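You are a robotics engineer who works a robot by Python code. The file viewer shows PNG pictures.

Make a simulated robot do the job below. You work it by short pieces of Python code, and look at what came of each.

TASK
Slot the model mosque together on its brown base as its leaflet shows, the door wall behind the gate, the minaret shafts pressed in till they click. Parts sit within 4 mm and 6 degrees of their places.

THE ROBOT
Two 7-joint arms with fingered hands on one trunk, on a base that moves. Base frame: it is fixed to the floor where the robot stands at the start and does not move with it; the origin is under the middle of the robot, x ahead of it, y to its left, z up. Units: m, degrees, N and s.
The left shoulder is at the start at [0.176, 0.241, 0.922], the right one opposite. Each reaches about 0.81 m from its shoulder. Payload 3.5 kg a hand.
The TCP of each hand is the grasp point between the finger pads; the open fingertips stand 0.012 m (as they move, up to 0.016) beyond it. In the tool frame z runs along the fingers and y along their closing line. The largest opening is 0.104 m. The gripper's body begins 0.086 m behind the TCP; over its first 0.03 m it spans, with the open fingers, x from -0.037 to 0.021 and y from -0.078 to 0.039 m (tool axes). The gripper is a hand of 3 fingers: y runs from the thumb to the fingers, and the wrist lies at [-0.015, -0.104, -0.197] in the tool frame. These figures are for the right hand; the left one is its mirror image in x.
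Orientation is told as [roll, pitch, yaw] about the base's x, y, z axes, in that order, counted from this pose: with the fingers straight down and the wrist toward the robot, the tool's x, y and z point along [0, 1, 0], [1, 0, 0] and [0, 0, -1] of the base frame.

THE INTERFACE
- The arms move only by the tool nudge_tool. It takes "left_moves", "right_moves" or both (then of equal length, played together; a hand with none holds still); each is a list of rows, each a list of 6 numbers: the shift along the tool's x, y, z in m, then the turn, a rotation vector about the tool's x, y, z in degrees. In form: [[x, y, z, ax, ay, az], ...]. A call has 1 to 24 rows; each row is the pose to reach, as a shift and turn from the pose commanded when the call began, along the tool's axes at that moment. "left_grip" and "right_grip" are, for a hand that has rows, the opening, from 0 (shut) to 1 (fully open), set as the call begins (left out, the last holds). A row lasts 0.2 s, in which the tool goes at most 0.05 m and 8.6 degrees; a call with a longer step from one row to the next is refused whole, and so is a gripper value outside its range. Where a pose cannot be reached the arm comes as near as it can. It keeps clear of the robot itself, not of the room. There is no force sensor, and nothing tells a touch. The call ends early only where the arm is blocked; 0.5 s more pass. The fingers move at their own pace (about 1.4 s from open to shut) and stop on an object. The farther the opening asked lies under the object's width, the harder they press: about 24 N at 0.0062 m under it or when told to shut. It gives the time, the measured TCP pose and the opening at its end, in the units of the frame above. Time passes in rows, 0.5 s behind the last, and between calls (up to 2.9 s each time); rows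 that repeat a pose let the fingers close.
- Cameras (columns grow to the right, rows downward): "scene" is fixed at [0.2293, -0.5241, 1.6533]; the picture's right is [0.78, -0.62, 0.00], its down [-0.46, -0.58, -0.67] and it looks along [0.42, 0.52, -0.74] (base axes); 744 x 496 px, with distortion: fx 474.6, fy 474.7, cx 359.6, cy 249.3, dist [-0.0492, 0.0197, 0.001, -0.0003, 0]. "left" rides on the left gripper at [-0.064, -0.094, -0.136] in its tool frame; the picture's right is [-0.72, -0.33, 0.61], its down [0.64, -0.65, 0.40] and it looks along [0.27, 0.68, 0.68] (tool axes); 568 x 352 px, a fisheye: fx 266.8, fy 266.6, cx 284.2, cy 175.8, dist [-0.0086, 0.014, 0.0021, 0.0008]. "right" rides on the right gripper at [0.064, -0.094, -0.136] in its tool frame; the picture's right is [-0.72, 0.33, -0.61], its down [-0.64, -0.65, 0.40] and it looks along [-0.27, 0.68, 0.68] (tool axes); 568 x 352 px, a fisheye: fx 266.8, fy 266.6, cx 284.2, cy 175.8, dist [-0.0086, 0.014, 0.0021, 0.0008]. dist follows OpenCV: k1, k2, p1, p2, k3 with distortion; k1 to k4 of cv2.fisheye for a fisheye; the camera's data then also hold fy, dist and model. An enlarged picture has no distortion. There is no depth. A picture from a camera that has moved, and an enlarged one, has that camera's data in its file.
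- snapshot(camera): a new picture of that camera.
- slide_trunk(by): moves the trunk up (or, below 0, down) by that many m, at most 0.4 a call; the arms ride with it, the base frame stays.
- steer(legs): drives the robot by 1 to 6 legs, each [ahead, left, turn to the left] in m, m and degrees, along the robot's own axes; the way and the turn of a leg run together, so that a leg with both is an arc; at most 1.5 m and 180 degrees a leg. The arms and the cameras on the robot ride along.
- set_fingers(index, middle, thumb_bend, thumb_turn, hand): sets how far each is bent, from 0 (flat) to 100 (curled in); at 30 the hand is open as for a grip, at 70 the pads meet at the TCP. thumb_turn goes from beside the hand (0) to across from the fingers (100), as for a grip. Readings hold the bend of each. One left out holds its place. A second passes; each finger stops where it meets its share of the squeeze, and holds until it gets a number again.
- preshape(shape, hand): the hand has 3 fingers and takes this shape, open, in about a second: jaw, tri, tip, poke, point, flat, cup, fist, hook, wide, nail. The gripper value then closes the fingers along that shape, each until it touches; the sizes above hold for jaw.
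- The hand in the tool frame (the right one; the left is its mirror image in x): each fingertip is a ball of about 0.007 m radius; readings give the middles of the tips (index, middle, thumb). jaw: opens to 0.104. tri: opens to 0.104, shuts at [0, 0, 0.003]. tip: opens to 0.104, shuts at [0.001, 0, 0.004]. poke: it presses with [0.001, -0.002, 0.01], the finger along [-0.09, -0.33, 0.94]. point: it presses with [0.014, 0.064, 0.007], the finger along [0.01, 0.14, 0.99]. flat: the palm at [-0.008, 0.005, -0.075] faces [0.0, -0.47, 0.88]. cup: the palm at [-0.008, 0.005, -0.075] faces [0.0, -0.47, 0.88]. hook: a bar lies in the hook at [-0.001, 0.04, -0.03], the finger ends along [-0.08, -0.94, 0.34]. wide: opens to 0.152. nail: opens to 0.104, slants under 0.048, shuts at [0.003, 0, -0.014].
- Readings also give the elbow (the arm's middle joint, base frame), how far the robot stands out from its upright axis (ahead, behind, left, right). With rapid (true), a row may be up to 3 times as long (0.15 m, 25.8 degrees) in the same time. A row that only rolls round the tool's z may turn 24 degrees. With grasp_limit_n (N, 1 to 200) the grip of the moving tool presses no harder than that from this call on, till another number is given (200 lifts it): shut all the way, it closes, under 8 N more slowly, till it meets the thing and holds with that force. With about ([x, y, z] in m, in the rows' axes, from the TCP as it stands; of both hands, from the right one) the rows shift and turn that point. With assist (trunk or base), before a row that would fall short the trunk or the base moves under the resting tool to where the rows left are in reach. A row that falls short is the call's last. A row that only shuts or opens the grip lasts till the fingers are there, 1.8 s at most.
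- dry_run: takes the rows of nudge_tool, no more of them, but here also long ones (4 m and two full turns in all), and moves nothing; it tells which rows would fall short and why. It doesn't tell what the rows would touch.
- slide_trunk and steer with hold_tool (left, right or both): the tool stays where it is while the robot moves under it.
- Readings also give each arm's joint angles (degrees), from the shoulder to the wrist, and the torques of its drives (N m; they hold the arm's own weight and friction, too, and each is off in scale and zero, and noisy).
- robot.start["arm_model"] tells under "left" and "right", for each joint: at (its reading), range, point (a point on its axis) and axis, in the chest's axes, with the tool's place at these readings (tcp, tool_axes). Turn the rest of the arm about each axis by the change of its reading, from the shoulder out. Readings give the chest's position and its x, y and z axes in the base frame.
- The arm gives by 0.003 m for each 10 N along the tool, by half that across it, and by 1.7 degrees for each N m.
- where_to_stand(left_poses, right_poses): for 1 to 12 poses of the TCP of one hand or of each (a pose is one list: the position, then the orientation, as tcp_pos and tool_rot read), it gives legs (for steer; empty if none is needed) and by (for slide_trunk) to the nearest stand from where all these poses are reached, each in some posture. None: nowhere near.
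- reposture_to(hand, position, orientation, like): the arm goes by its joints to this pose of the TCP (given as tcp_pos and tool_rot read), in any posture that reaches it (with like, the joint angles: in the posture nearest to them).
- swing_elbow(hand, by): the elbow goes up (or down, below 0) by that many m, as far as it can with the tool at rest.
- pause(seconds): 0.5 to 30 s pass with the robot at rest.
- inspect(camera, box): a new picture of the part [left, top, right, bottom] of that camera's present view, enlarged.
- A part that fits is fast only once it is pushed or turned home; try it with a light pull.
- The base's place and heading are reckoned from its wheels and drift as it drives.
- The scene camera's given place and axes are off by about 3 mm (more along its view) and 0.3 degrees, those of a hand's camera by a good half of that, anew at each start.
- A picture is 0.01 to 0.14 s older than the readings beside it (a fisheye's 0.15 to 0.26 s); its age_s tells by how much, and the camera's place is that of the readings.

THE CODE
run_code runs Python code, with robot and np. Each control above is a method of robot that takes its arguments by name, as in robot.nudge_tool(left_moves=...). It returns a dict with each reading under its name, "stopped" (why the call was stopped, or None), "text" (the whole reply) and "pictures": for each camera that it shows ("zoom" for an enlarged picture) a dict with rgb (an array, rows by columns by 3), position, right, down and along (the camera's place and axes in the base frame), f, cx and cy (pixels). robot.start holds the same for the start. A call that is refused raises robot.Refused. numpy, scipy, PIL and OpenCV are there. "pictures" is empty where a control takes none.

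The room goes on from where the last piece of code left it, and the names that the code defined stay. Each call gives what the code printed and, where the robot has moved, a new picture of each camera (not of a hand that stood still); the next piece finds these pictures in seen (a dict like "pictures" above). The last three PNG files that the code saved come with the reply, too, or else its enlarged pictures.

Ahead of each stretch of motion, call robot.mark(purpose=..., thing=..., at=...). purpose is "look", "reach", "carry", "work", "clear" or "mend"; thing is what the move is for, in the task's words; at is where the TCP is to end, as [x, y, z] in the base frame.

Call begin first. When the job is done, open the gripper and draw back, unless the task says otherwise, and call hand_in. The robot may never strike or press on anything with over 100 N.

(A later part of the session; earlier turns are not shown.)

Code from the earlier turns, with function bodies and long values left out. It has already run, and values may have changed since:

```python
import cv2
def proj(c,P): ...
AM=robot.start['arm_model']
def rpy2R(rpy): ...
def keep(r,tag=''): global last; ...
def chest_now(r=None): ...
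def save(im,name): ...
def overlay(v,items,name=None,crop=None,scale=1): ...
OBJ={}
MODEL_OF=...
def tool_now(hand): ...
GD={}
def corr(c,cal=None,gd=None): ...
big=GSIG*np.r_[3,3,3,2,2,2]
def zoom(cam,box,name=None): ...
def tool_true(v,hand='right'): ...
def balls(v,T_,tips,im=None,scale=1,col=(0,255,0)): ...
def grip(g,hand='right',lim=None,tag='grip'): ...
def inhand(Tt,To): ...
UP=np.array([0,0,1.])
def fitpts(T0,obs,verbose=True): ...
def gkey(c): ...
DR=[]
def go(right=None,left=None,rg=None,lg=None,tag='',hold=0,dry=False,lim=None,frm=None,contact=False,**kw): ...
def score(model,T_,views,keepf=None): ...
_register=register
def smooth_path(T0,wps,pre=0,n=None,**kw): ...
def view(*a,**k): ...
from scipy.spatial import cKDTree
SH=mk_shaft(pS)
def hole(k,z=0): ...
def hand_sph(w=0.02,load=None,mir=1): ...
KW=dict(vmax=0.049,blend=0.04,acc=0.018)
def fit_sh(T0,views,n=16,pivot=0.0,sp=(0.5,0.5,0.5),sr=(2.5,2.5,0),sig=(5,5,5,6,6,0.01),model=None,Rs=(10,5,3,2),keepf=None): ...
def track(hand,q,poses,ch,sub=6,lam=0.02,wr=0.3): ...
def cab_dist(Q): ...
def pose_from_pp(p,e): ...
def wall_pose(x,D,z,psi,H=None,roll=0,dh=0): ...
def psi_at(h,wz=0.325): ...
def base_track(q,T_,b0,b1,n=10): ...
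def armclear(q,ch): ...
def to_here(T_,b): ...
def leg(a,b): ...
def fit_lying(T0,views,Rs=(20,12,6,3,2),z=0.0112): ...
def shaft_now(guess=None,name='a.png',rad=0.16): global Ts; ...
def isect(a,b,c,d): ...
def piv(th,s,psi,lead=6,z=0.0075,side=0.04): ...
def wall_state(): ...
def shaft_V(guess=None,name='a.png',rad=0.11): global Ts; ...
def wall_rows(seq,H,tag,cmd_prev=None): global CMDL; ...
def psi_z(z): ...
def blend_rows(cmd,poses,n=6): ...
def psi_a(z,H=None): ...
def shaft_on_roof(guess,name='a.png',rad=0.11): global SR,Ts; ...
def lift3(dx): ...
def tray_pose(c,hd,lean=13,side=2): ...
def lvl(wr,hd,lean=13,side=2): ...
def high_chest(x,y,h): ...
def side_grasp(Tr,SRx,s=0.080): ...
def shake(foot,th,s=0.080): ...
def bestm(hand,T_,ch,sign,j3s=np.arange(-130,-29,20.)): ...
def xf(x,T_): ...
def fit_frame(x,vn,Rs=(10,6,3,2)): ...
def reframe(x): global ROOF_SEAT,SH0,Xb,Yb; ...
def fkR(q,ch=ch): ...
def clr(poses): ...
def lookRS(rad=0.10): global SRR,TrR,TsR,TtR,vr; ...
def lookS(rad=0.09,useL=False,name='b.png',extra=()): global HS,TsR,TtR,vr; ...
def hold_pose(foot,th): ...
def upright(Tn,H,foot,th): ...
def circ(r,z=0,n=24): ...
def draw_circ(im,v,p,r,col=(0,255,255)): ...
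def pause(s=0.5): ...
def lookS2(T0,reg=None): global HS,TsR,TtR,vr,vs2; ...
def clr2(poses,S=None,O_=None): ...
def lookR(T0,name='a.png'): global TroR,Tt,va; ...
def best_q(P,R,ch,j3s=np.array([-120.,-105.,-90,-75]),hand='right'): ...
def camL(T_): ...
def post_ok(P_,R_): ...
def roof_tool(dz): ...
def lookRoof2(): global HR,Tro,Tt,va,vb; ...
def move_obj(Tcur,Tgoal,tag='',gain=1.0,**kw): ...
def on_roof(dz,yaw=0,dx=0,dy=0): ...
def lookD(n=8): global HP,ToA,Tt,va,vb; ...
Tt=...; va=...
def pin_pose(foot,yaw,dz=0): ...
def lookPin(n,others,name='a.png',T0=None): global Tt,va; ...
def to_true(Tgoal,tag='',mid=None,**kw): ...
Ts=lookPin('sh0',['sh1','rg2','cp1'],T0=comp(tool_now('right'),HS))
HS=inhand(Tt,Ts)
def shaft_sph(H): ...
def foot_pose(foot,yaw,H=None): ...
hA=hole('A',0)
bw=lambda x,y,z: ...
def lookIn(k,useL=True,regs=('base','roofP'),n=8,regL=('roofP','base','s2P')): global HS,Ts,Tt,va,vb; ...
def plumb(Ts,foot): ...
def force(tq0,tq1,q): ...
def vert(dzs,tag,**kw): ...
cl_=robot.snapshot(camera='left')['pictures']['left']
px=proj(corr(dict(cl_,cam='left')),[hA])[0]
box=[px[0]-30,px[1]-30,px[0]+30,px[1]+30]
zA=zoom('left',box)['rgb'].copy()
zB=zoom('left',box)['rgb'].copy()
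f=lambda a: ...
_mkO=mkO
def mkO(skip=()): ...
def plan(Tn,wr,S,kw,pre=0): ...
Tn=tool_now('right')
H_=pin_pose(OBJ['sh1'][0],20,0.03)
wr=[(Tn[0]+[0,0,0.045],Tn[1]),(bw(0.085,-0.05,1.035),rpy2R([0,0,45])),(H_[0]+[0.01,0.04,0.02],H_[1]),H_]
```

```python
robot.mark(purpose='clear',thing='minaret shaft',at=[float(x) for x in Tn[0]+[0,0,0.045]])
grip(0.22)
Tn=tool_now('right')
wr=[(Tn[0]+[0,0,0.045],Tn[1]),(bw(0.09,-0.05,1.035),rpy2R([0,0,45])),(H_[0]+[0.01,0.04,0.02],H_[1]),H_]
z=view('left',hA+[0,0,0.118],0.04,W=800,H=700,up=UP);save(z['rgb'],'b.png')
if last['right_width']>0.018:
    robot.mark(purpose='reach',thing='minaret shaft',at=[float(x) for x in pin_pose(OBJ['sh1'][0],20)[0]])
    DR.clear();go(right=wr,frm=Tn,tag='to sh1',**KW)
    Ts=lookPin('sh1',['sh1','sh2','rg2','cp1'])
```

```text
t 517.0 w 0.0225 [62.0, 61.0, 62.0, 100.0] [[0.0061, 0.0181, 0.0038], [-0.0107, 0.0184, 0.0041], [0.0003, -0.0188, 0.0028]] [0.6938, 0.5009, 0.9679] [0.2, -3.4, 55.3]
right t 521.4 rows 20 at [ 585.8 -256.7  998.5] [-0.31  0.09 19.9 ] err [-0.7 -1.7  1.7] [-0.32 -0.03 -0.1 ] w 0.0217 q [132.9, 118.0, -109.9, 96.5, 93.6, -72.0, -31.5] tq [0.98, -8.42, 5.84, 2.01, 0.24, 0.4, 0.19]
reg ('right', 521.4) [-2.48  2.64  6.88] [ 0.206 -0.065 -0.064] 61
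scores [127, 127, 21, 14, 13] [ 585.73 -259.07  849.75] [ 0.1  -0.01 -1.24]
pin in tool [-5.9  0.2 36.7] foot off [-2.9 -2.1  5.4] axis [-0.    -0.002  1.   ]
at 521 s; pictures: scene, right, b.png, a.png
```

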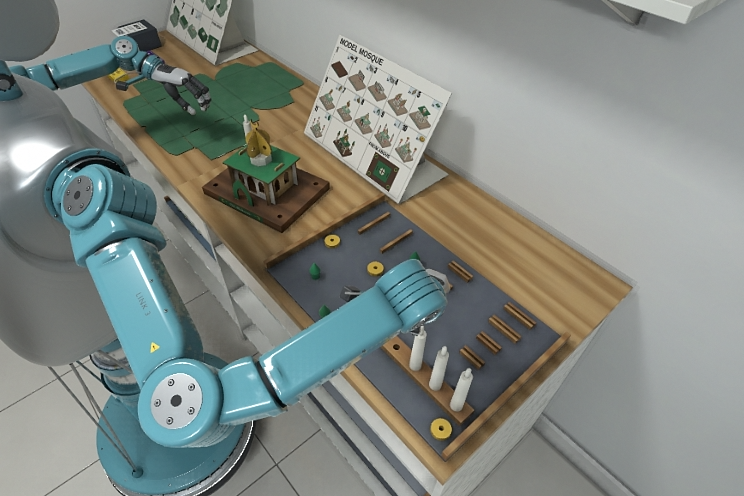

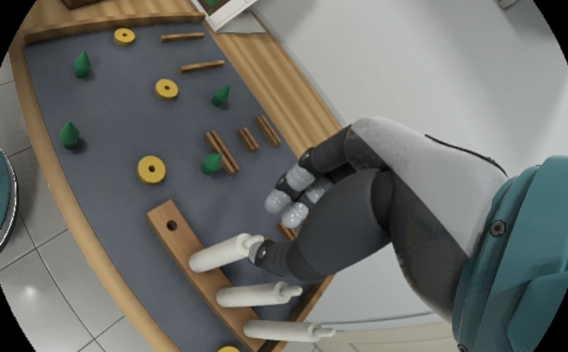

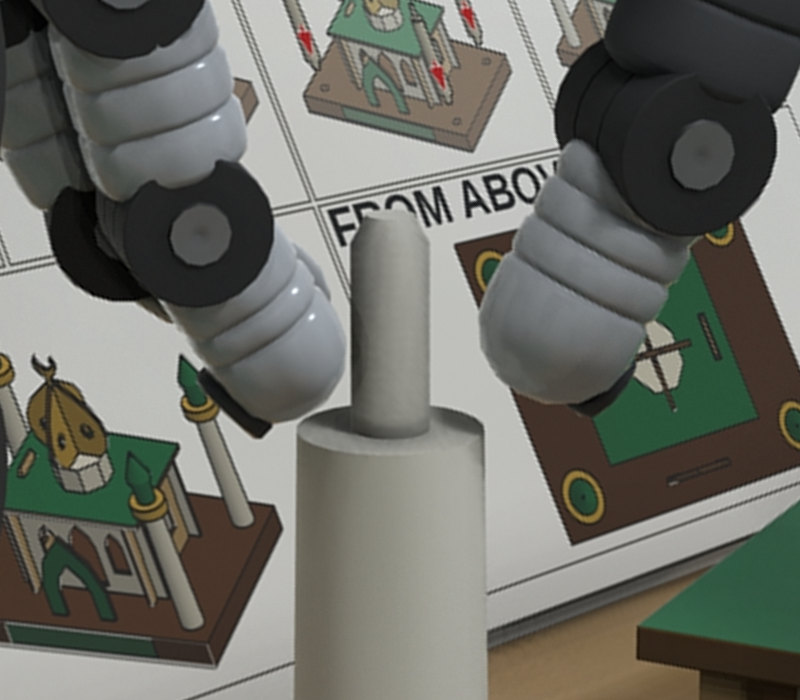

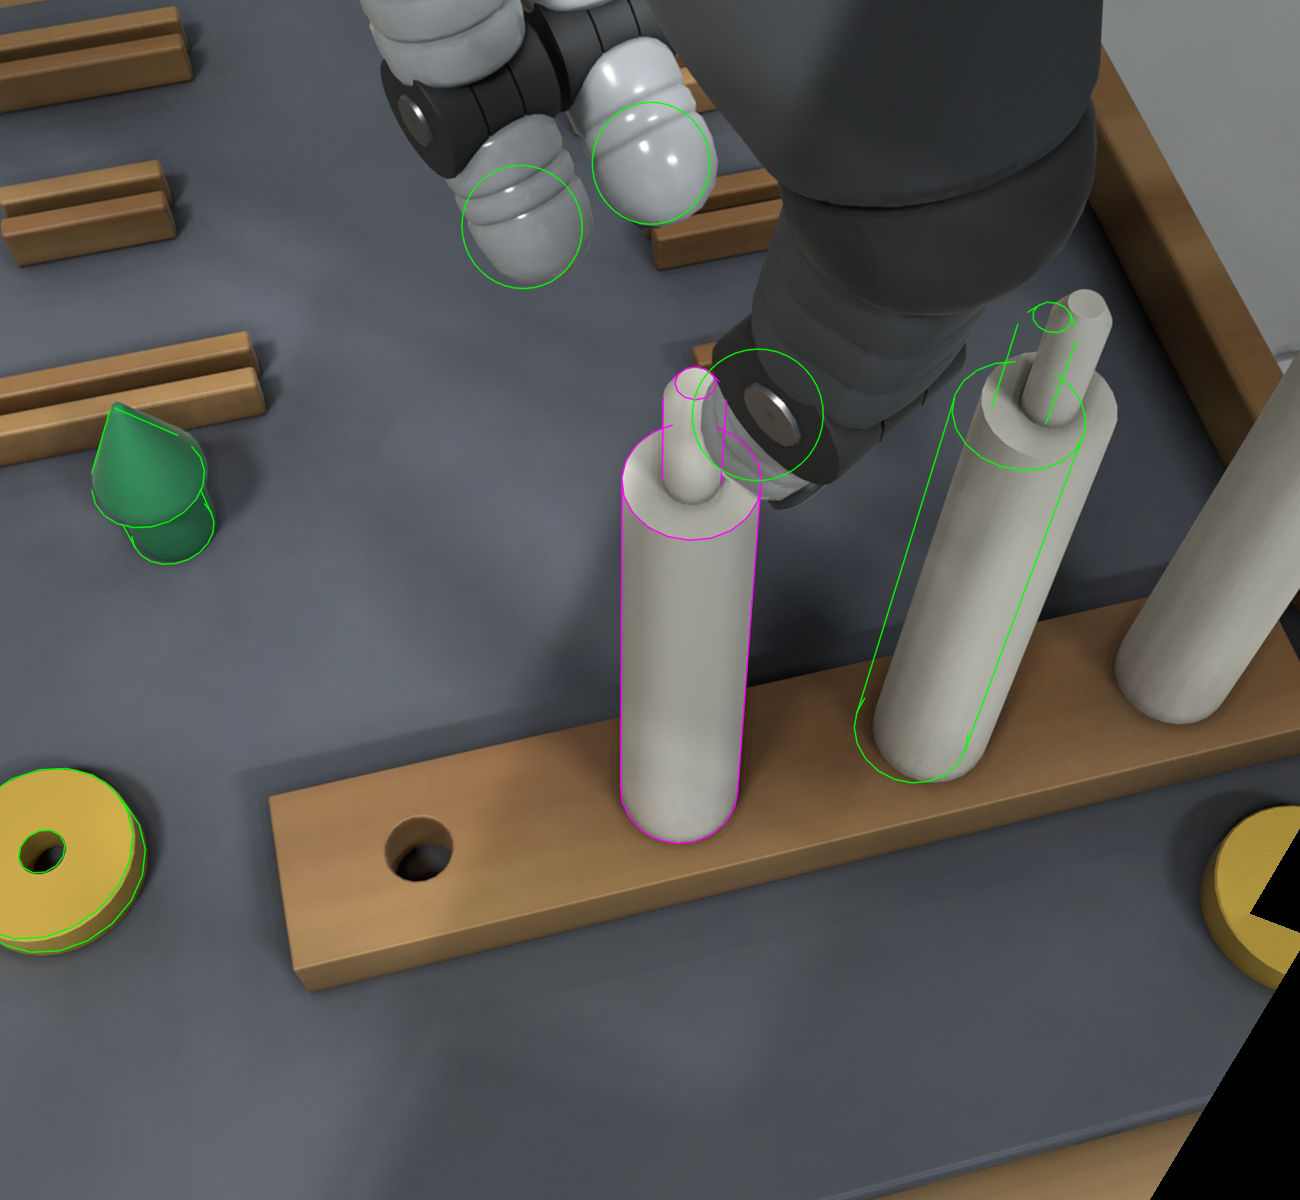

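```python
def reg2(vn,n=10,sp=0.0025,good=None):
    k=gkey(vn[0][0]);rng=np.random.default_rng(2);best_=None;x0=GD.get(k,np.zeros(6)).copy()
    for i in range(n):
        GD[k]=np.r_[rng.normal(size=3)*sp*(i>0),0,0,0]
        _register(vn,Rs=(20,12,6,3,2),verbose=False,gsig=big)
        sc=sum(score(MODEL_OF[n_],OBJ[n_],[v]) for v,ns in vn for n_ in ns)
        if best_ is None or sc>best_[0]: best_=(sc,GD[k].copy())
    GD[k]=best_[1];print('reg',k,np.round(GD[k][:3]*1000,2),np.round(np.degrees(GD[k][3:]),3),round(best_[0]))
def lookPin(n,others,name='a.png',T0=None):
    global va,Tt
    T0=T0 or OBJ[n]
    va=view('right',T0[0]+[0,0,0.075],0.10,W=1300,H=1200,up=UP);va['occ']=False
    reg2([(va,others)]);Tt=tool_true(va)
    Ts=fit_sh(T0,[va],n=8,pivot=0.0,sp=(0.4,0.4,0.2),sr=(0.8,0.8,0),sig=(1,1,.5,2,2,0.01),Rs=(16,10,5,3,2))
    pin=Ts[0]+Ts[1][:,2]*0.119;print('pin in tool',np.round(Tt[1].T@(pin-Tt[0])*1000,1),'foot off',np.round((Ts[0]-T0[0])*1000,1),'axis',np.round(Ts[1][:,2],3))
    save(balls(va,Tt,np.array(last['right_fingertips']),overlay(va,[(SH,Ts,(255,0,255))]+[(MODEL_OF[k],OBJ[k],(0,255,0)) for k in others if k!=n])),name);return Ts
pause()
Ts=lookPin('sh1',['sh1','sh2','rg2','cp1'])
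```

```text
reg ('right', 521.9) [-0.52  1.26 -0.65] [-0.014  0.006 -0.111] 379
scores [137, 137, 137, 137, 137, 137] [ 588.7  -257.02  844.19] [-0.03 -0.03 -1.24]
pin in tool [-2.2  2.6 34.9] foot off [ 0.1 -0.1 -0.1] axis [-0.     0.001  1.   ]
at 522 s; pictures: scene, a.png
```

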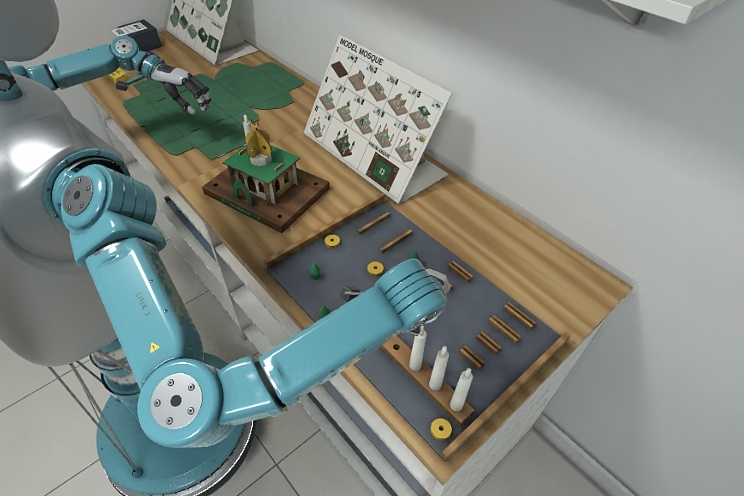

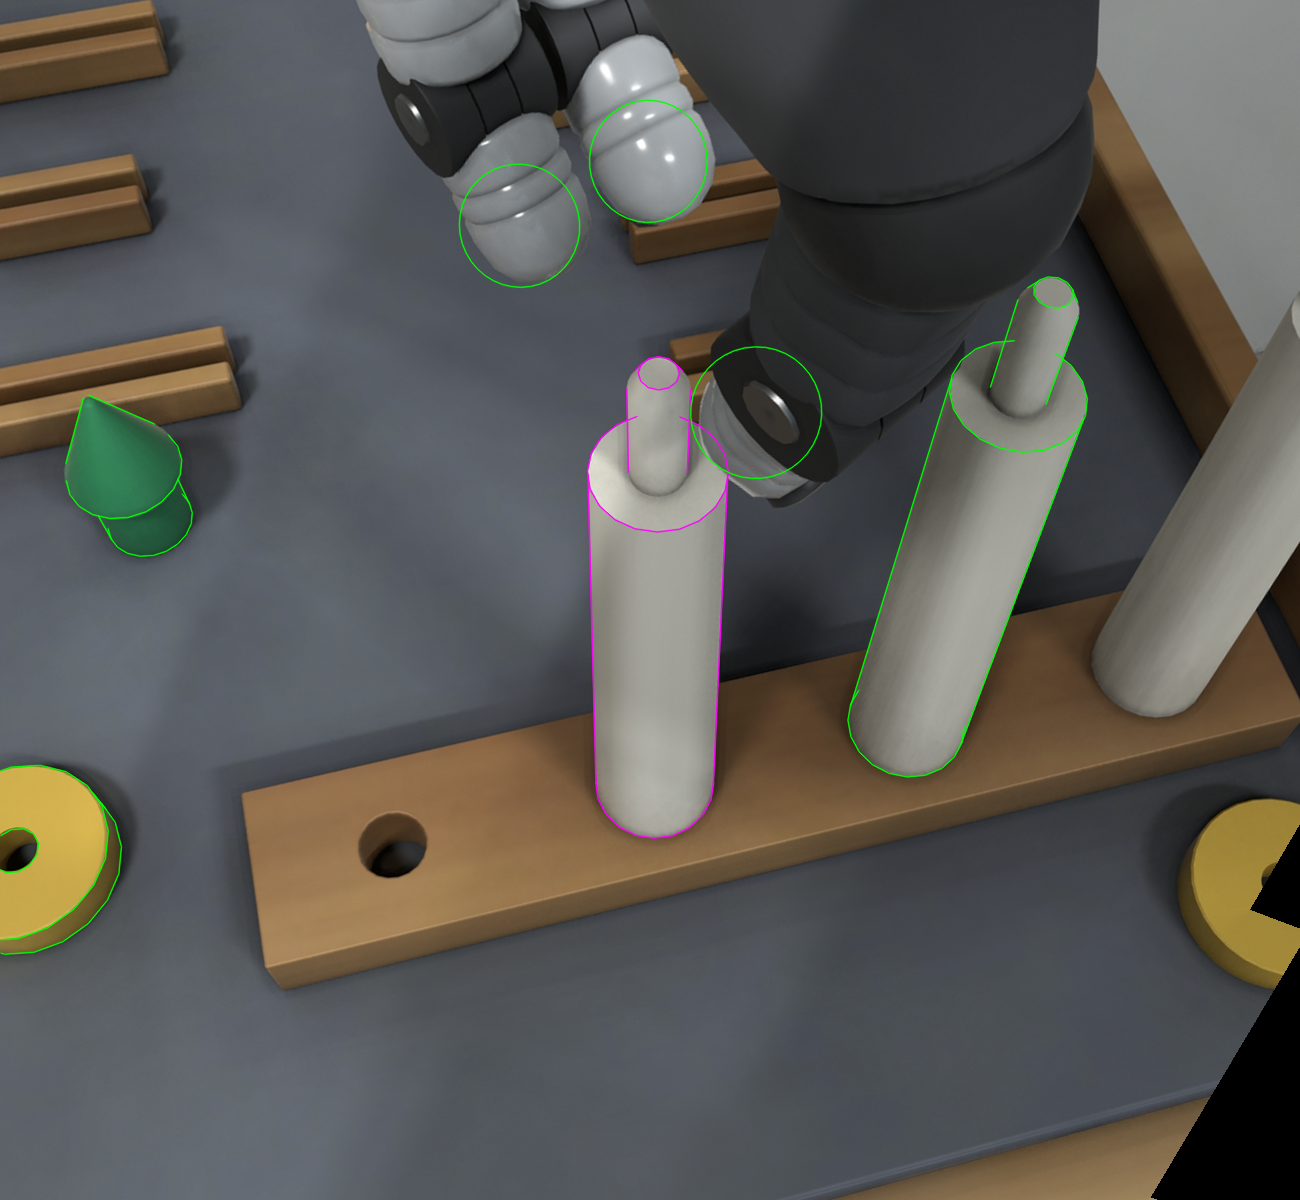

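```python
def pick_pin(n,yaw,others):
    global Ts,HS
    G_=pin_pose(Ts[0],yaw,-0.0005)
    to_true(G_,'down '+n,mid=[(G_[0]+[0,0,0.016],G_[1])])
    Ts=lookPin(n,others)
    pin=Tt[1].T@(Ts[0]+Ts[1][:,2]*0.119-Tt[0]);d=pin-np.array([-0.0022,0.0013,0.0026]);print('trim',np.round(d*1000,1))
    if np.abs(d).max()>0.004: print('too far off');return False
    r=keep(robot.nudge_tool(right_moves=[[float(x) for x in d]+[0,0,0]]*6,right_grip=0.0,grasp_limit_n=7),'grip pin');print(r['clock'],r['right_fingertips'])
    pause();print(last['right_fingertips'])
    Ts=lookPin(n,others);HS=inhand(Tt,Ts);return True
pick_pin('sh1',20,['sh2','rg2','cp1','rg3'])
```

```text
right t 523.2 rows 5 at [ 587.5 -253.8  966.3] [ 0.28 -0.1  19.84] err [ 0.3  2.3 -0.6] [ 0.28  0.01 -0.27] w 0.0217 q [132.4, 118.8, -114.9, 95.6, 94.2, -66.9, -33.5] tq [0.95, -7.45, 5.67, 1.76, 0.32, 0.48, 0.12]
reg ('right', 523.2) [-1.32 -0.71  4.26] [ 0.069  0.071 -0.032] 256
scores [122, 122, 122, 122, 122, 122] [ 588.84 -257.06  843.8 ] [ 0.08  0.02 -1.24]
pin in tool [-3.7  1.8  7.6] foot off [ 0.2 -0.1 -0.5] axis [ 0.    -0.001  1.   ]
trim [-1.5  0.5  5. ]
too far off
at 523 s; pictures: scene, right, a.png
```

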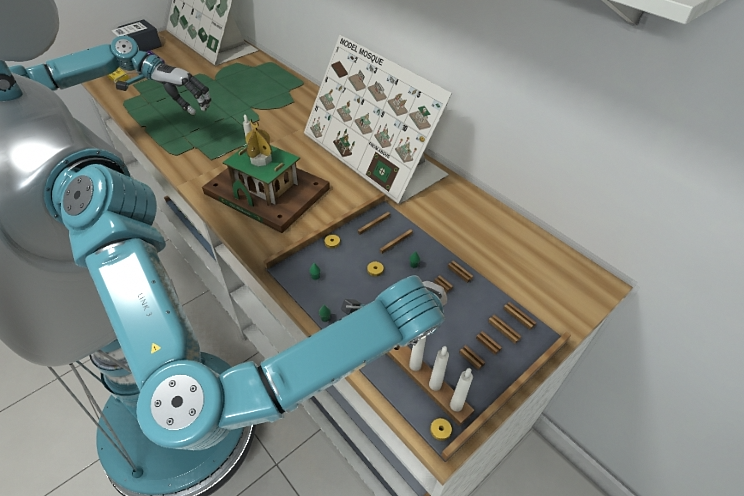

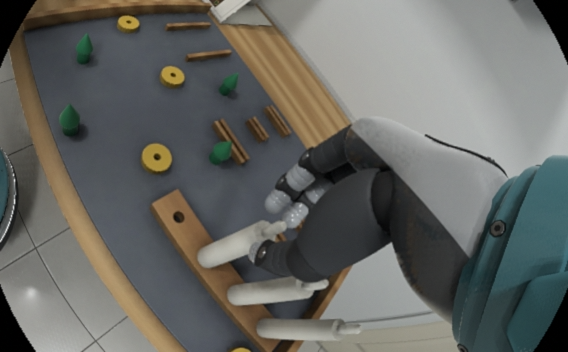

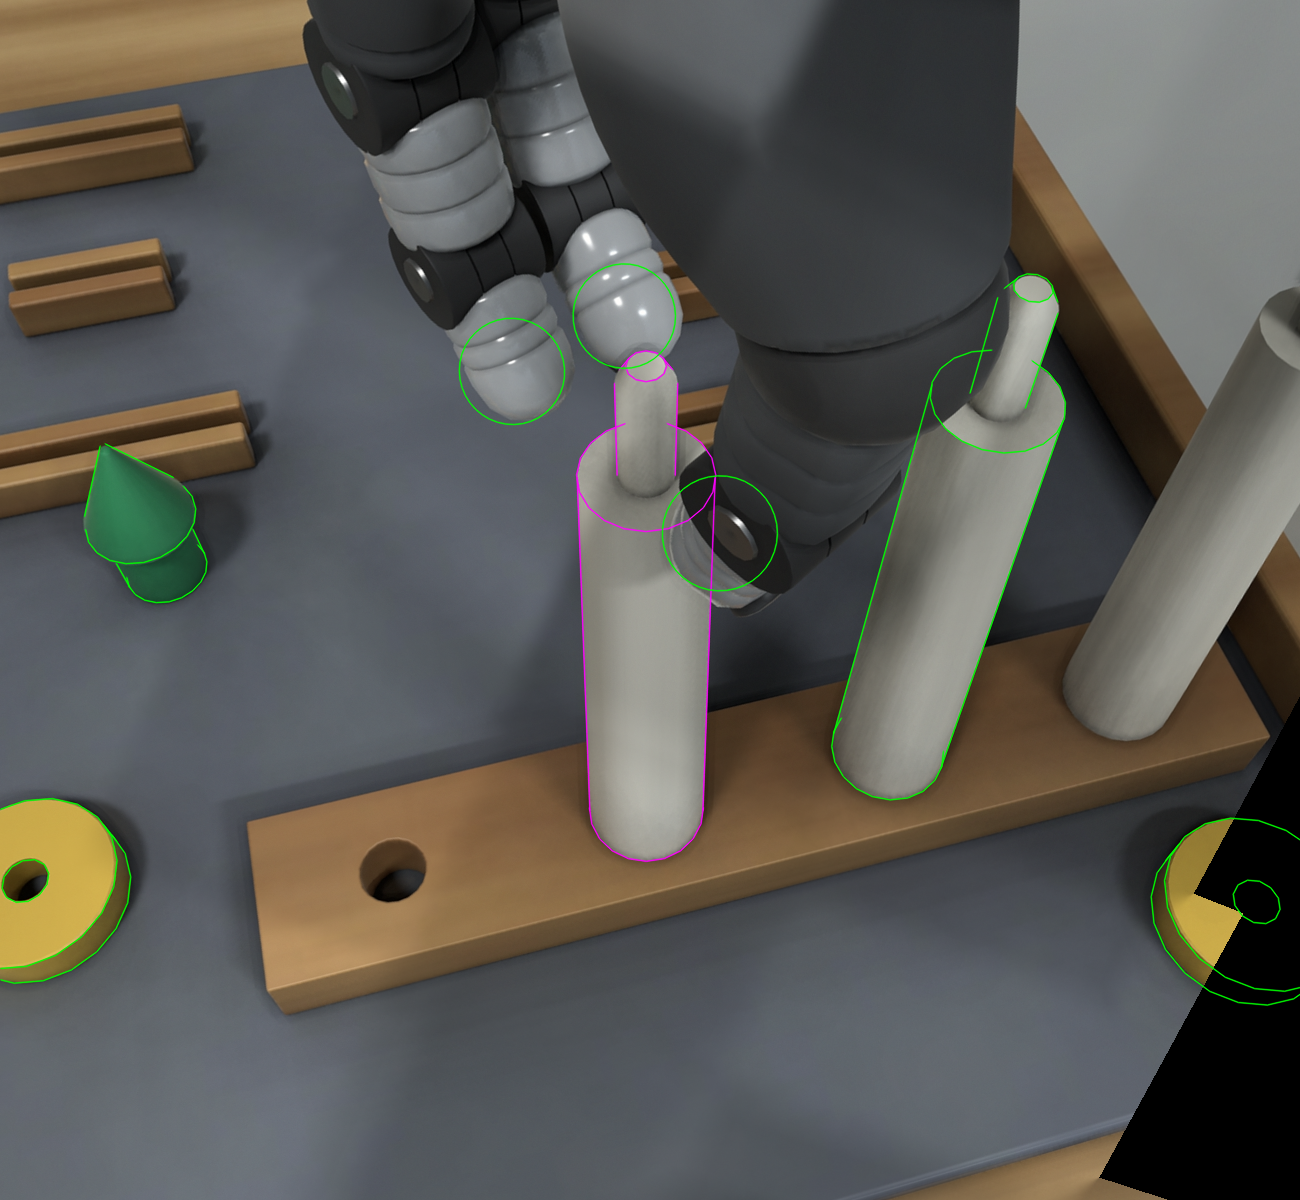

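```python
def close_pin(n,others):
    global Ts,HS
    Ts=lookPin(n,others)
    pin=Tt[1].T@(Ts[0]+Ts[1][:,2]*0.119-Tt[0]);d=pin-np.array([-0.0022,0.0013,0.0026]);print('trim',np.round(d*1000,1))
    if np.abs(d).max()>0.004: print('too far off');return False
    r=keep(robot.nudge_tool(right_moves=[[float(x) for x in d]+[0,0,0]]*6,right_grip=0.0,grasp_limit_n=7),'grip pin');print(r['clock'],r['right_fingertips'])
    pause();print(last['right_fingertips'])
    Ts=lookPin(n,others);HS=inhand(Tt,Ts);return True
def pick_pin(n,yaw,others):
    G_=pin_pose(Ts[0],yaw,-0.0005)
    to_true(G_,'down '+n,mid=[(G_[0]+[0,0,0.016],G_[1])],hold=1)
    return close_pin(n,others)
pause();close_pin('sh1',['sh2','rg2','cp1'])
```

```text
reg ('right', 523.7) [-1.65 -0.26  0.62] [ 0.008  0.051 -0.04 ] 227
scores [130, 130, 130, 130, 130, 129] [ 588.76 -257.06  844.09] [-0.01 -0.06 -1.24]
pin in tool [-3.7  1.8  4. ] foot off [ 0.2 -0.1 -0.2] axis [-0.001  0.     1.   ]
trim [-1.5  0.5  1.4]
525.2 [[0.0051, 0.003, 0.0033], [-0.0111, 0.0075, 0.0036], [0.0, -0.004, 0.0021]]
[[0.0051, 0.003, 0.0033], [-0.0115, 0.0068, 0.0031], [0.0, -0.004, 0.0021]]
reg ('right', 525.7) [-0.53  0.25 -0.2 ] [ 0.041 -0.048 -0.136] 260
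scores [92, 92, 92, 91, 91, 90] [ 588.81 -256.55  843.33] [-0.    0.5  -1.24]
pin in tool [-2.2  2.3  3.3] foot off [ 0.2  0.4 -1. ] axis [ 0.009 -0.     1.   ]
at 526 s; pictures: scene, right, a.png
```

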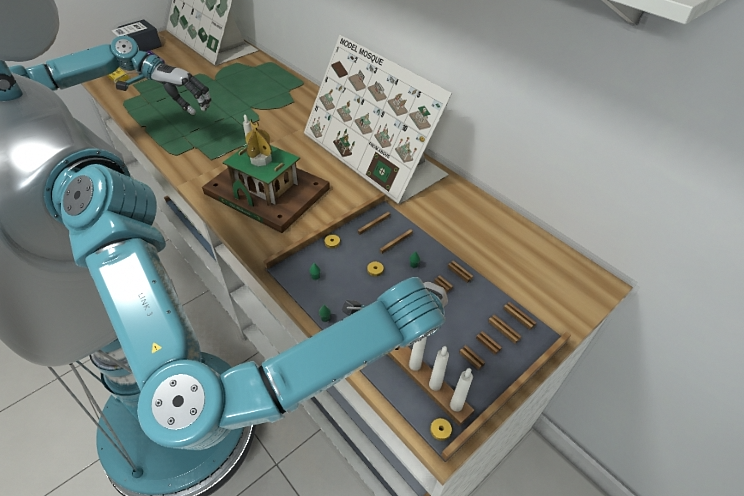

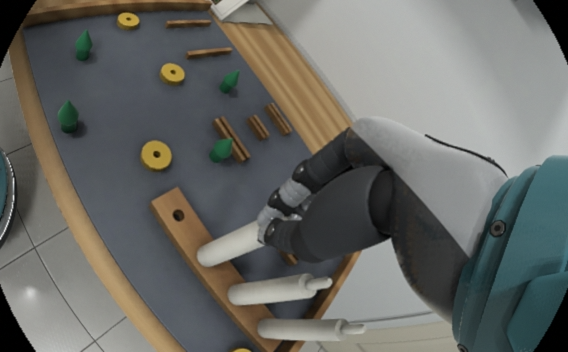

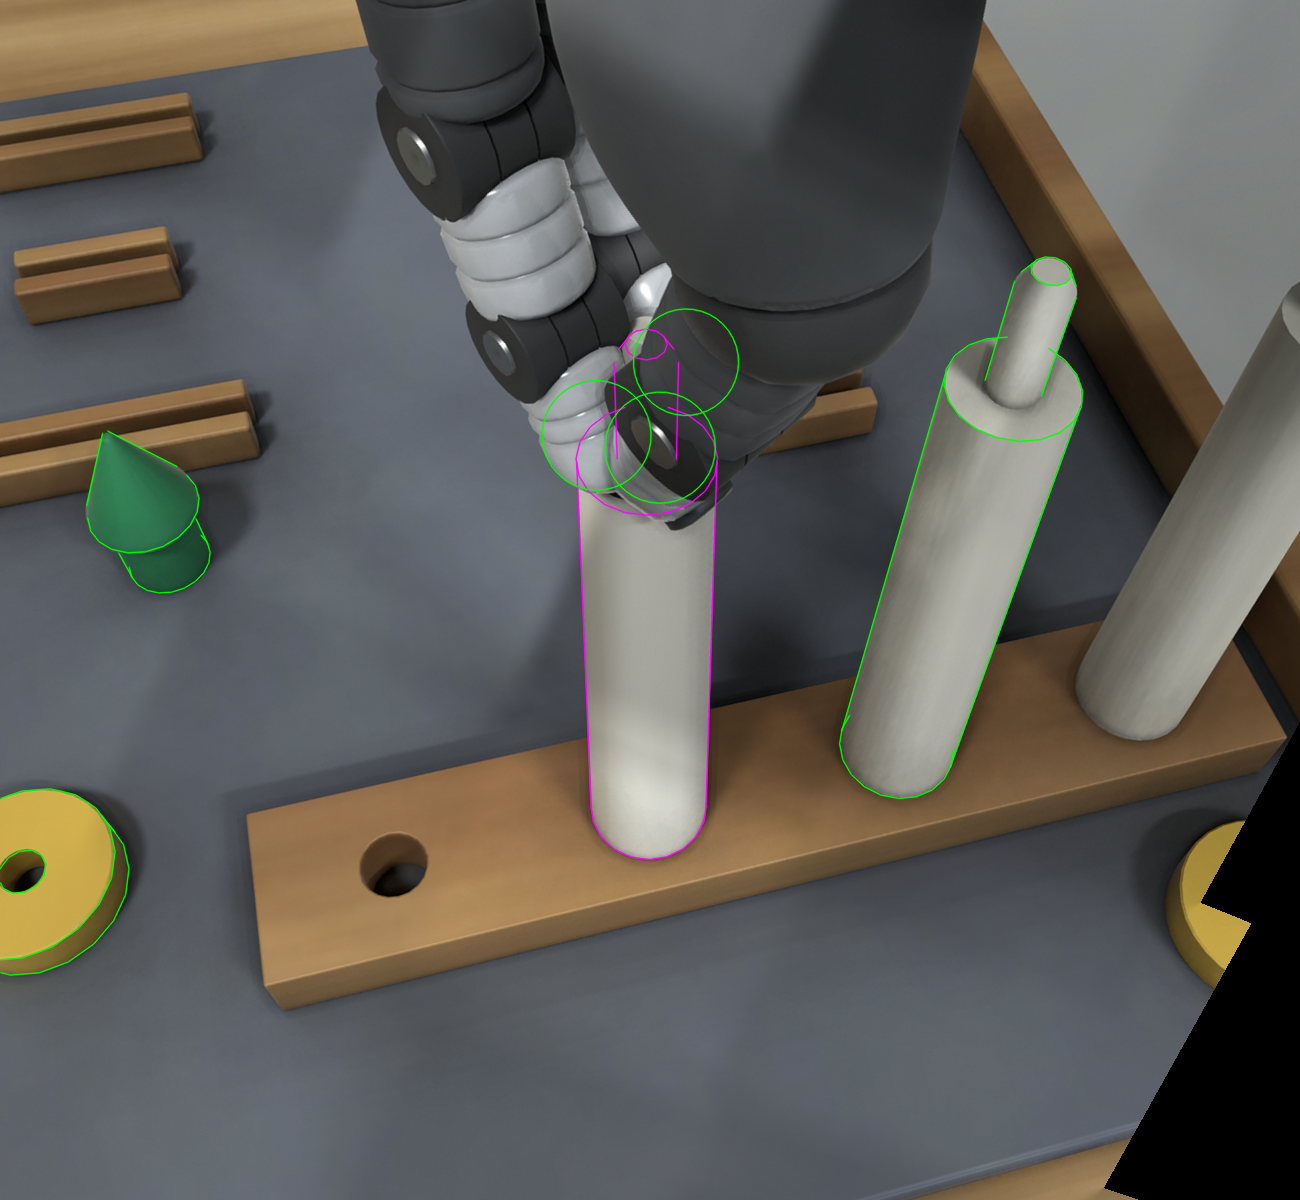

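```python
z=view('right',Ts[0]+[0,0,0.118],0.025,W=900,H=900,up=UP);zs=view('scene',Ts[0]+[0,0,0.07],0.06,W=900,H=900,up=UP);zs['occ']=False
T2=fit_sh(Ts,[va,zs],n=12,pivot=0.0,sp=(0.3,0.3,0.2),sr=(1.2,1.2,0),sig=(1,1,.5,3,3,0.01),Rs=(16,10,5,3,2))
print('pin in tool',np.round(Tt[1].T@(T2[0]+T2[1][:,2]*0.119-Tt[0])*1000,1))
save(np.hstack([overlay(z,[(SH,T2,(255,0,255))]),overlay(zs,[(SH,T2,(255,0,255))])]),'b.png')
```

```text
scores [212, 212, 212, 212, 212, 212] [ 588.28 -256.35  844.38] [ 0.24  1.35 -1.26]
pin in tool [-2.9  3.4  2.2]
at 526 s; pictures: b.png
```

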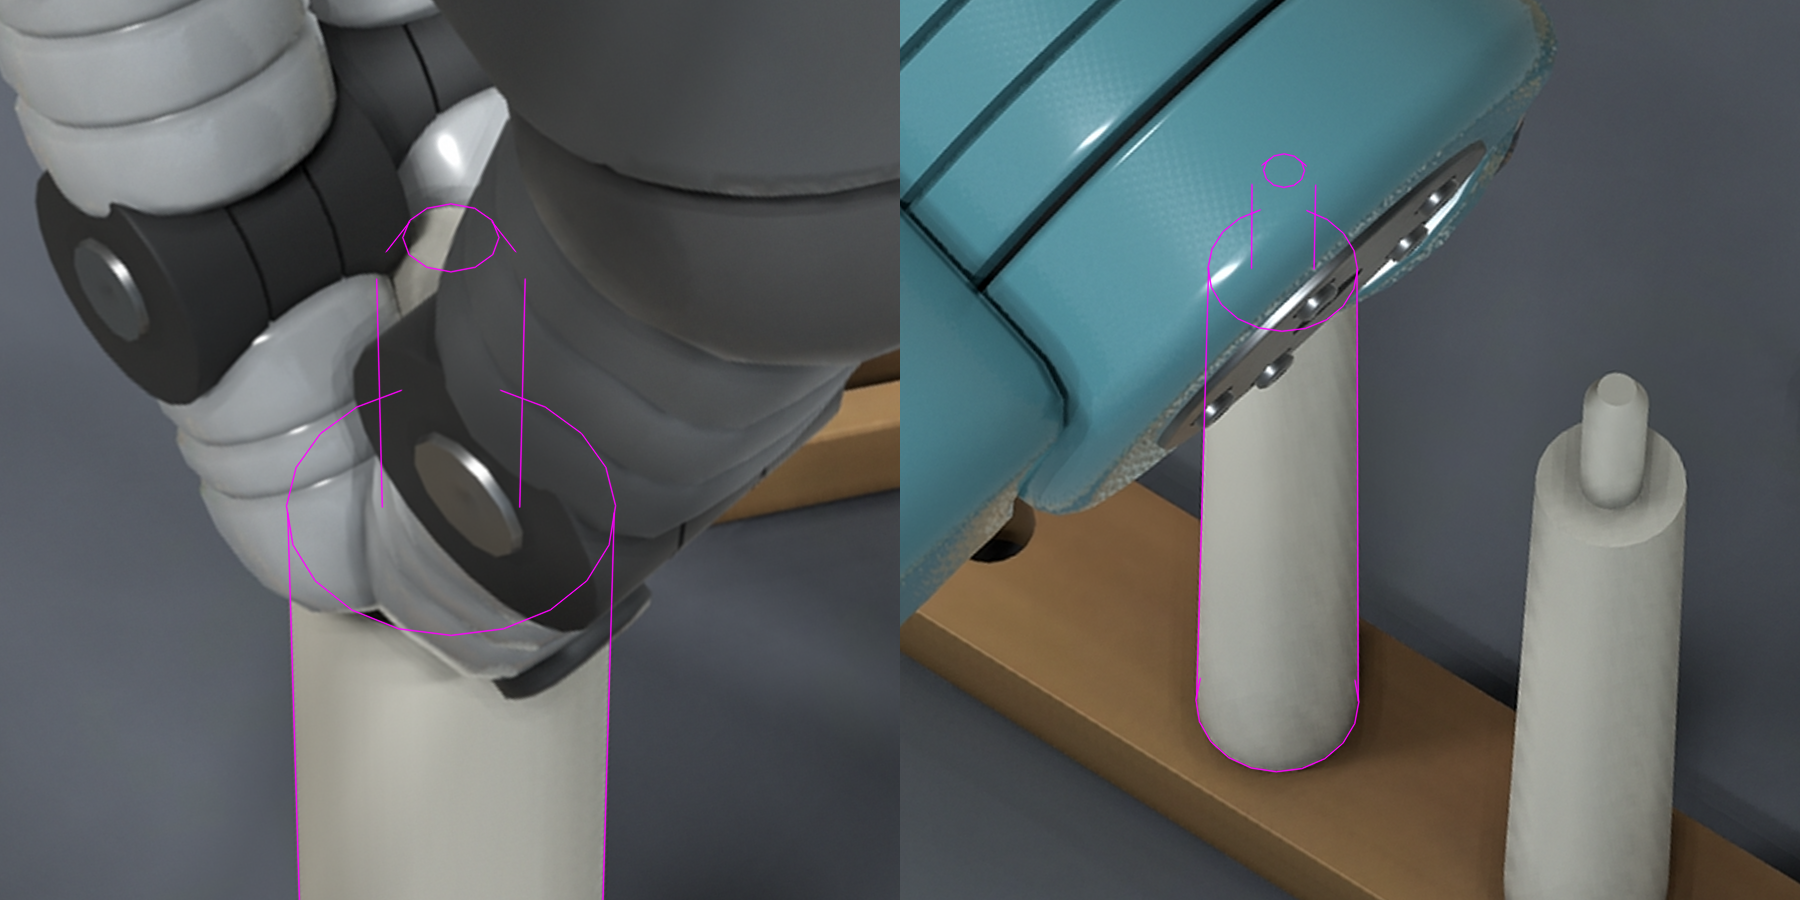

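```python
robot.mark(purpose='mend',thing='minaret shaft',at=[float(x) for x in tool_now('right')[0]])
r=keep(robot.nudge_tool(right_moves=[[0,0,0,0,0,0],[-0.0012,0.0004,0,0,0,0],[-0.003,0.001,0,0,0,0],[-0.003,0.001,0,0,0,0]],right_grip=0.13),'regrip open');print(r['right_fingertips'])
Ts=lookPin('sh1',['sh2','rg2','cp1'])
```

```text
[[0.0057, 0.0143, 0.0043], [-0.0109, 0.0128, 0.0038], [0.0003, -0.015, 0.0022]]
reg ('right', 527.6) [-0.44  0.85 -0.65] [-0.011  0.011 -0.069] 252
scores [76, 74, 69, 60, 39, 33] [ 591.65 -258.09  839.8 ] [-1.87  1.06 -1.24]
pin in tool [0.5 5.8 7.1] foot off [ 3.1 -1.1 -4.5] axis [0.019 0.032 0.999]
at 528 s; pictures: scene, right, a.png
```

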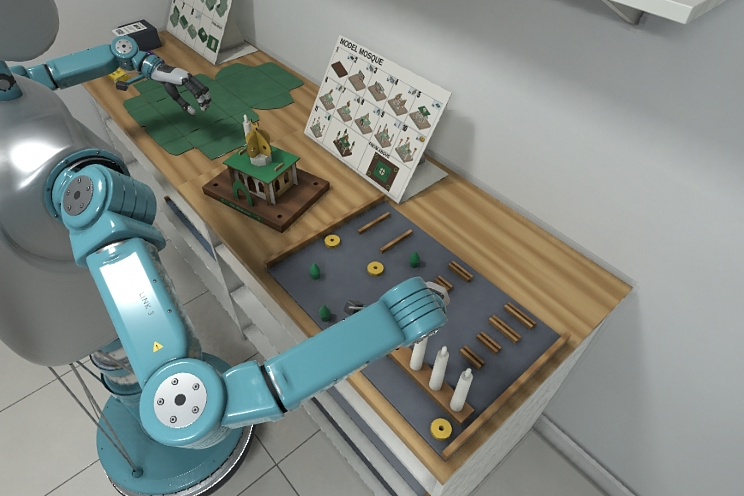

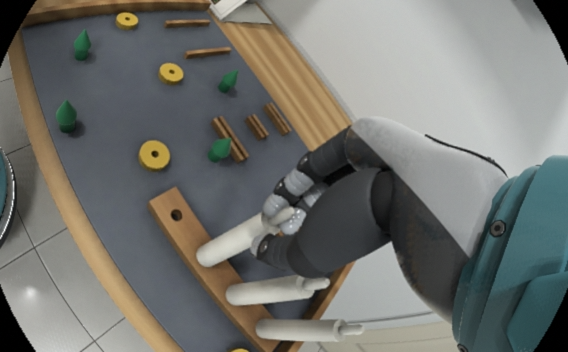

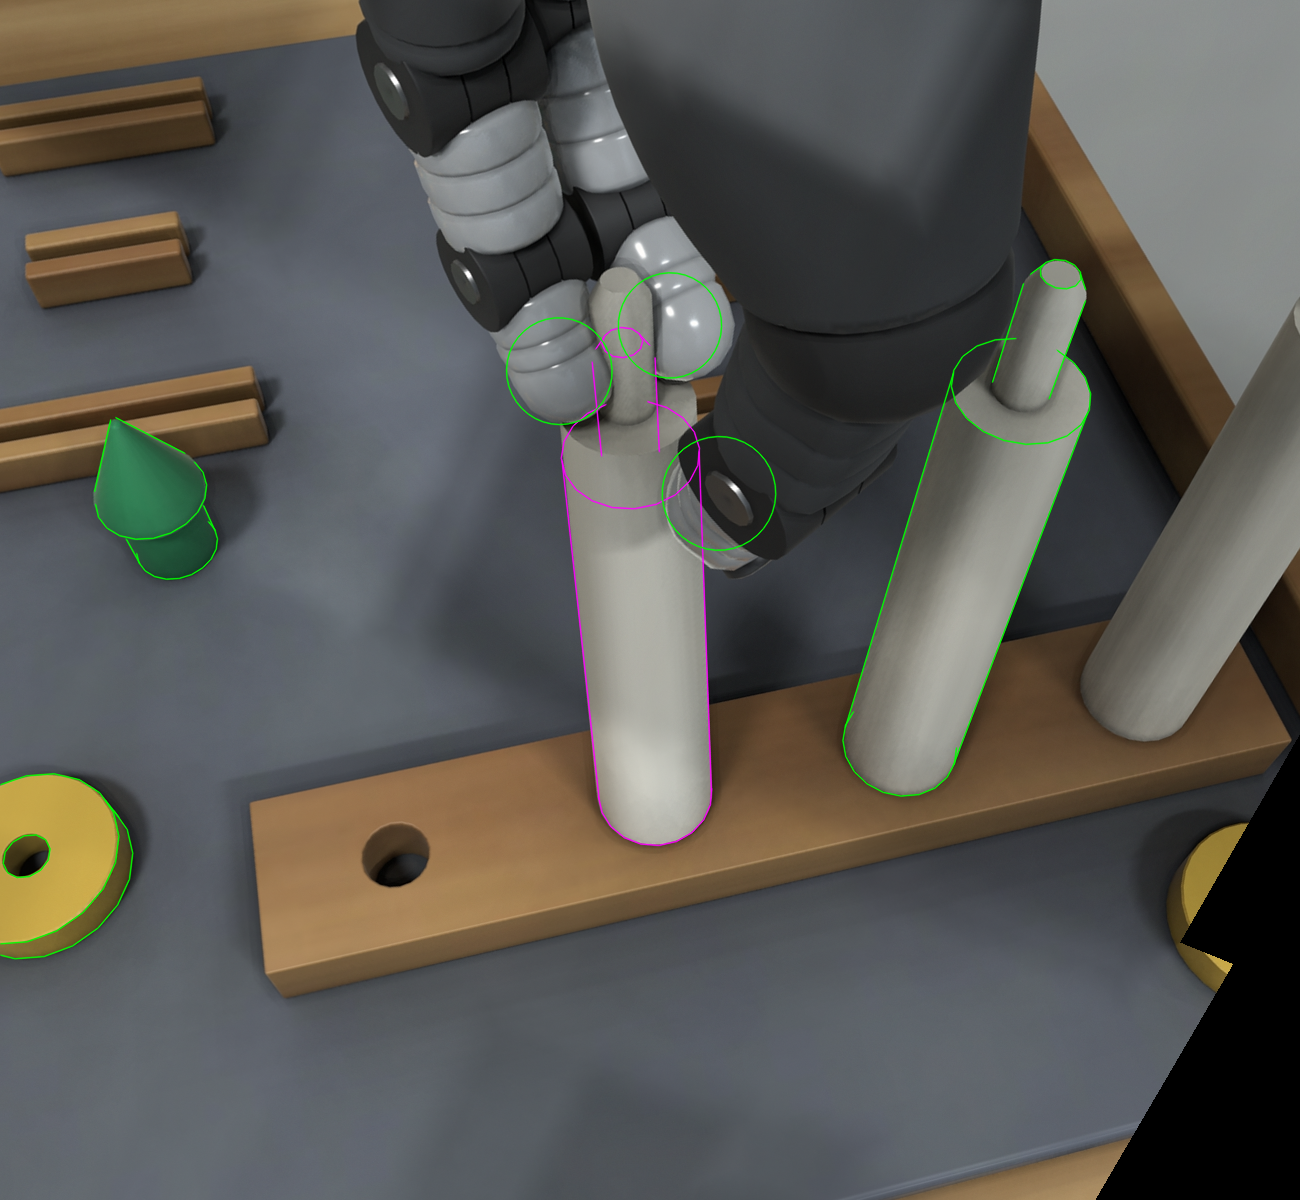

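```python
T2=fitpts(OBJ['sh1'],[(va,(0,0,132),620,281),(va,(0,0,110),630,404),(va,(0,0,0),655,795)])
zs=view('scene',Ts[0]+[0,0,0.06],0.07,W=900,H=1000,up=UP);zs['occ']=False
T2=fit_sh(T2,[va,zs],n=12,pivot=0.06,sp=(0.5,0.5,0.5),sr=(1,1,0),sig=(3,3,2,3,3,0.01),Rs=(16,10,5,3,2))
print('pin in tool',np.round(Tt[1].T@(T2[0]+T2[1][:,2]*0.119-Tt[0])*1000,1),'foot off',np.round((T2[0]-OBJ['sh1'][0])*1000,1),T2[1][:,2])
z=view('right',Ts[0]+[0,0,0.06],0.05,W=900,H=1000,up=UP)
save(np.hstack([overlay(z,[(SH,T2,(255,0,255))]),overlay(zs,[(SH,T2,(255,0,255))])]),'b.png')
```

```text
pts [ 590.73 -258.01  840.35] [-1.    6.01 -1.29] [ 0.8 -0.1 -1.   0.1  0.2 -0. ]
scores [205, 205, 205, 205, 205, 205] [ 589.15 -257.39  845.5 ] [-1.31  4.46 -1.51]
pin in tool [-1.7  9.8  1.7] foot off [ 0.6 -0.4  1.2] [0.0784 0.0208 0.9967]
at 528 s; pictures: b.png
```

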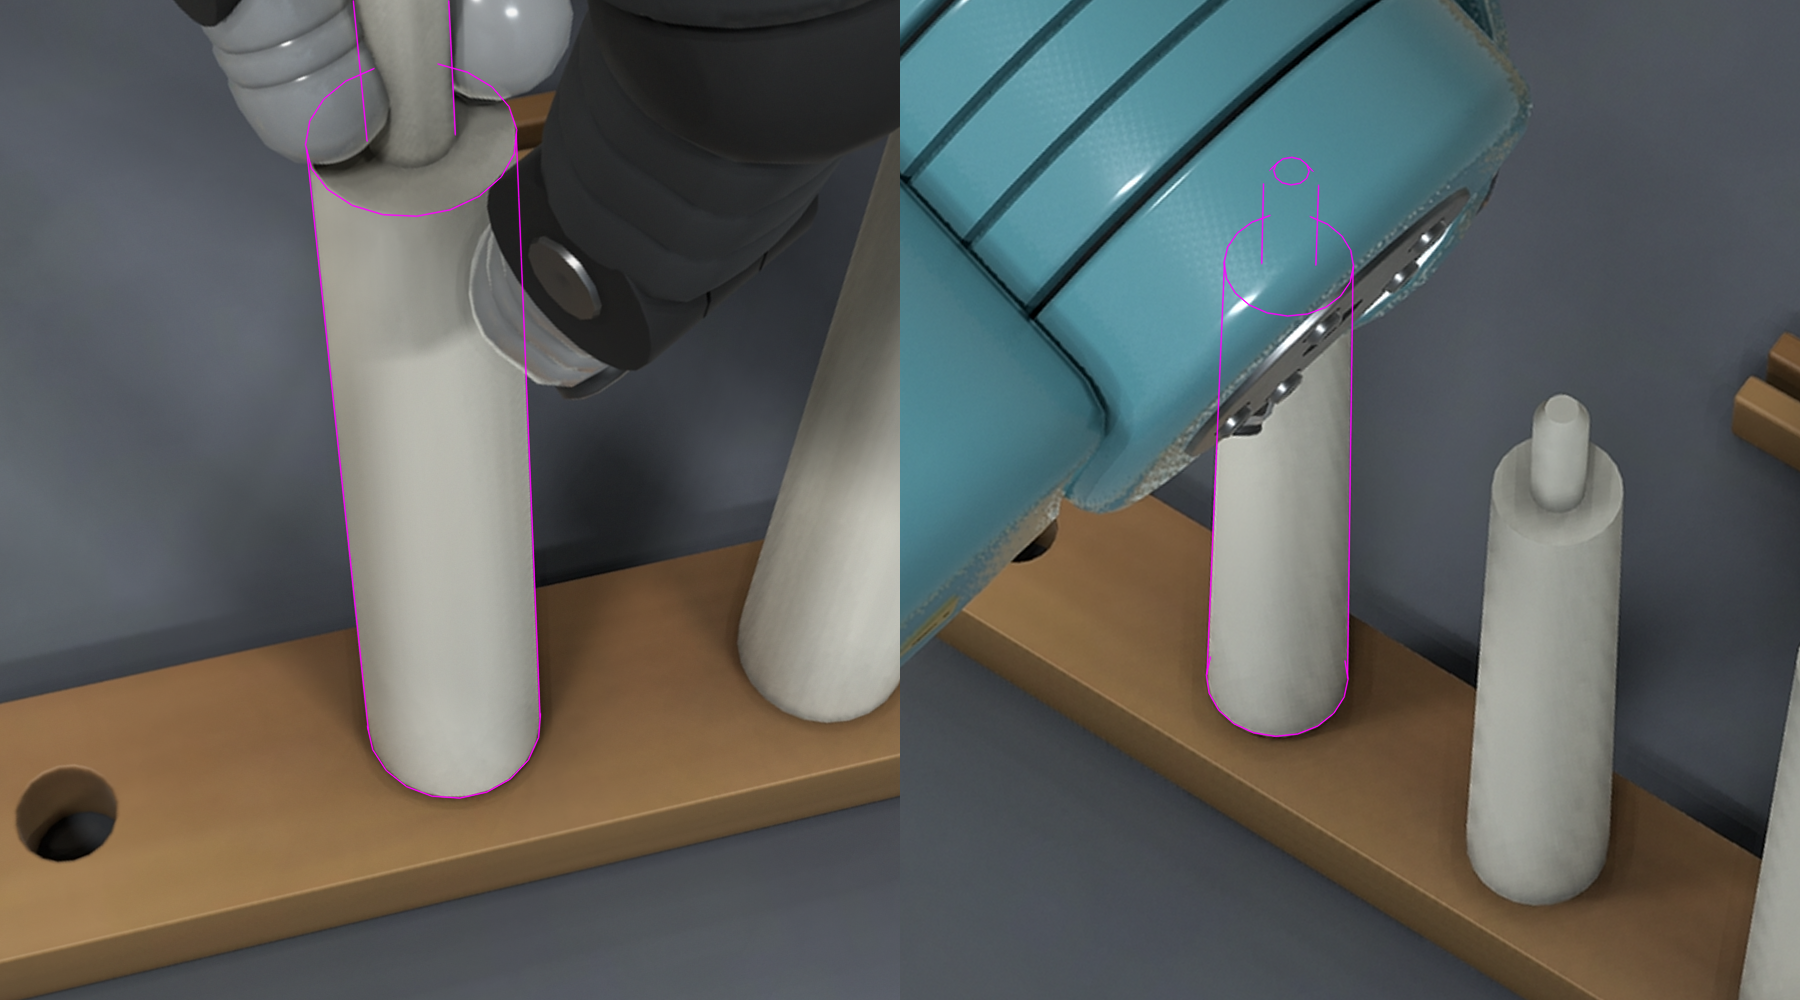

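```python
r=keep(robot.nudge_tool(right_moves=[[0,0,-0.0008,0,0,0]]*3,right_grip=0.21),'regrip open');print(r['right_fingertips'])
pause()
Ts=lookPin('sh1',['sh2','rg2','cp1'])
```

```text
[[0.0054, 0.0182, 0.0036], [-0.0103, 0.0192, 0.0042], [-0.0002, -0.0187, 0.0026]]
reg ('right', 529.6) [-0.29  0.9   0.29] [-0.036  0.032  0.003] 232
scores [124, 124, 124, 124, 124, 124] [ 588.74 -257.37  844.07] [-0.04 -0.53 -1.24]
pin in tool [ 0.7 -1.7  3.9] foot off [ 0.1 -0.4 -0.2] axis [-0.009  0.001  1.   ]
at 530 s; pictures: scene, right, a.png
```

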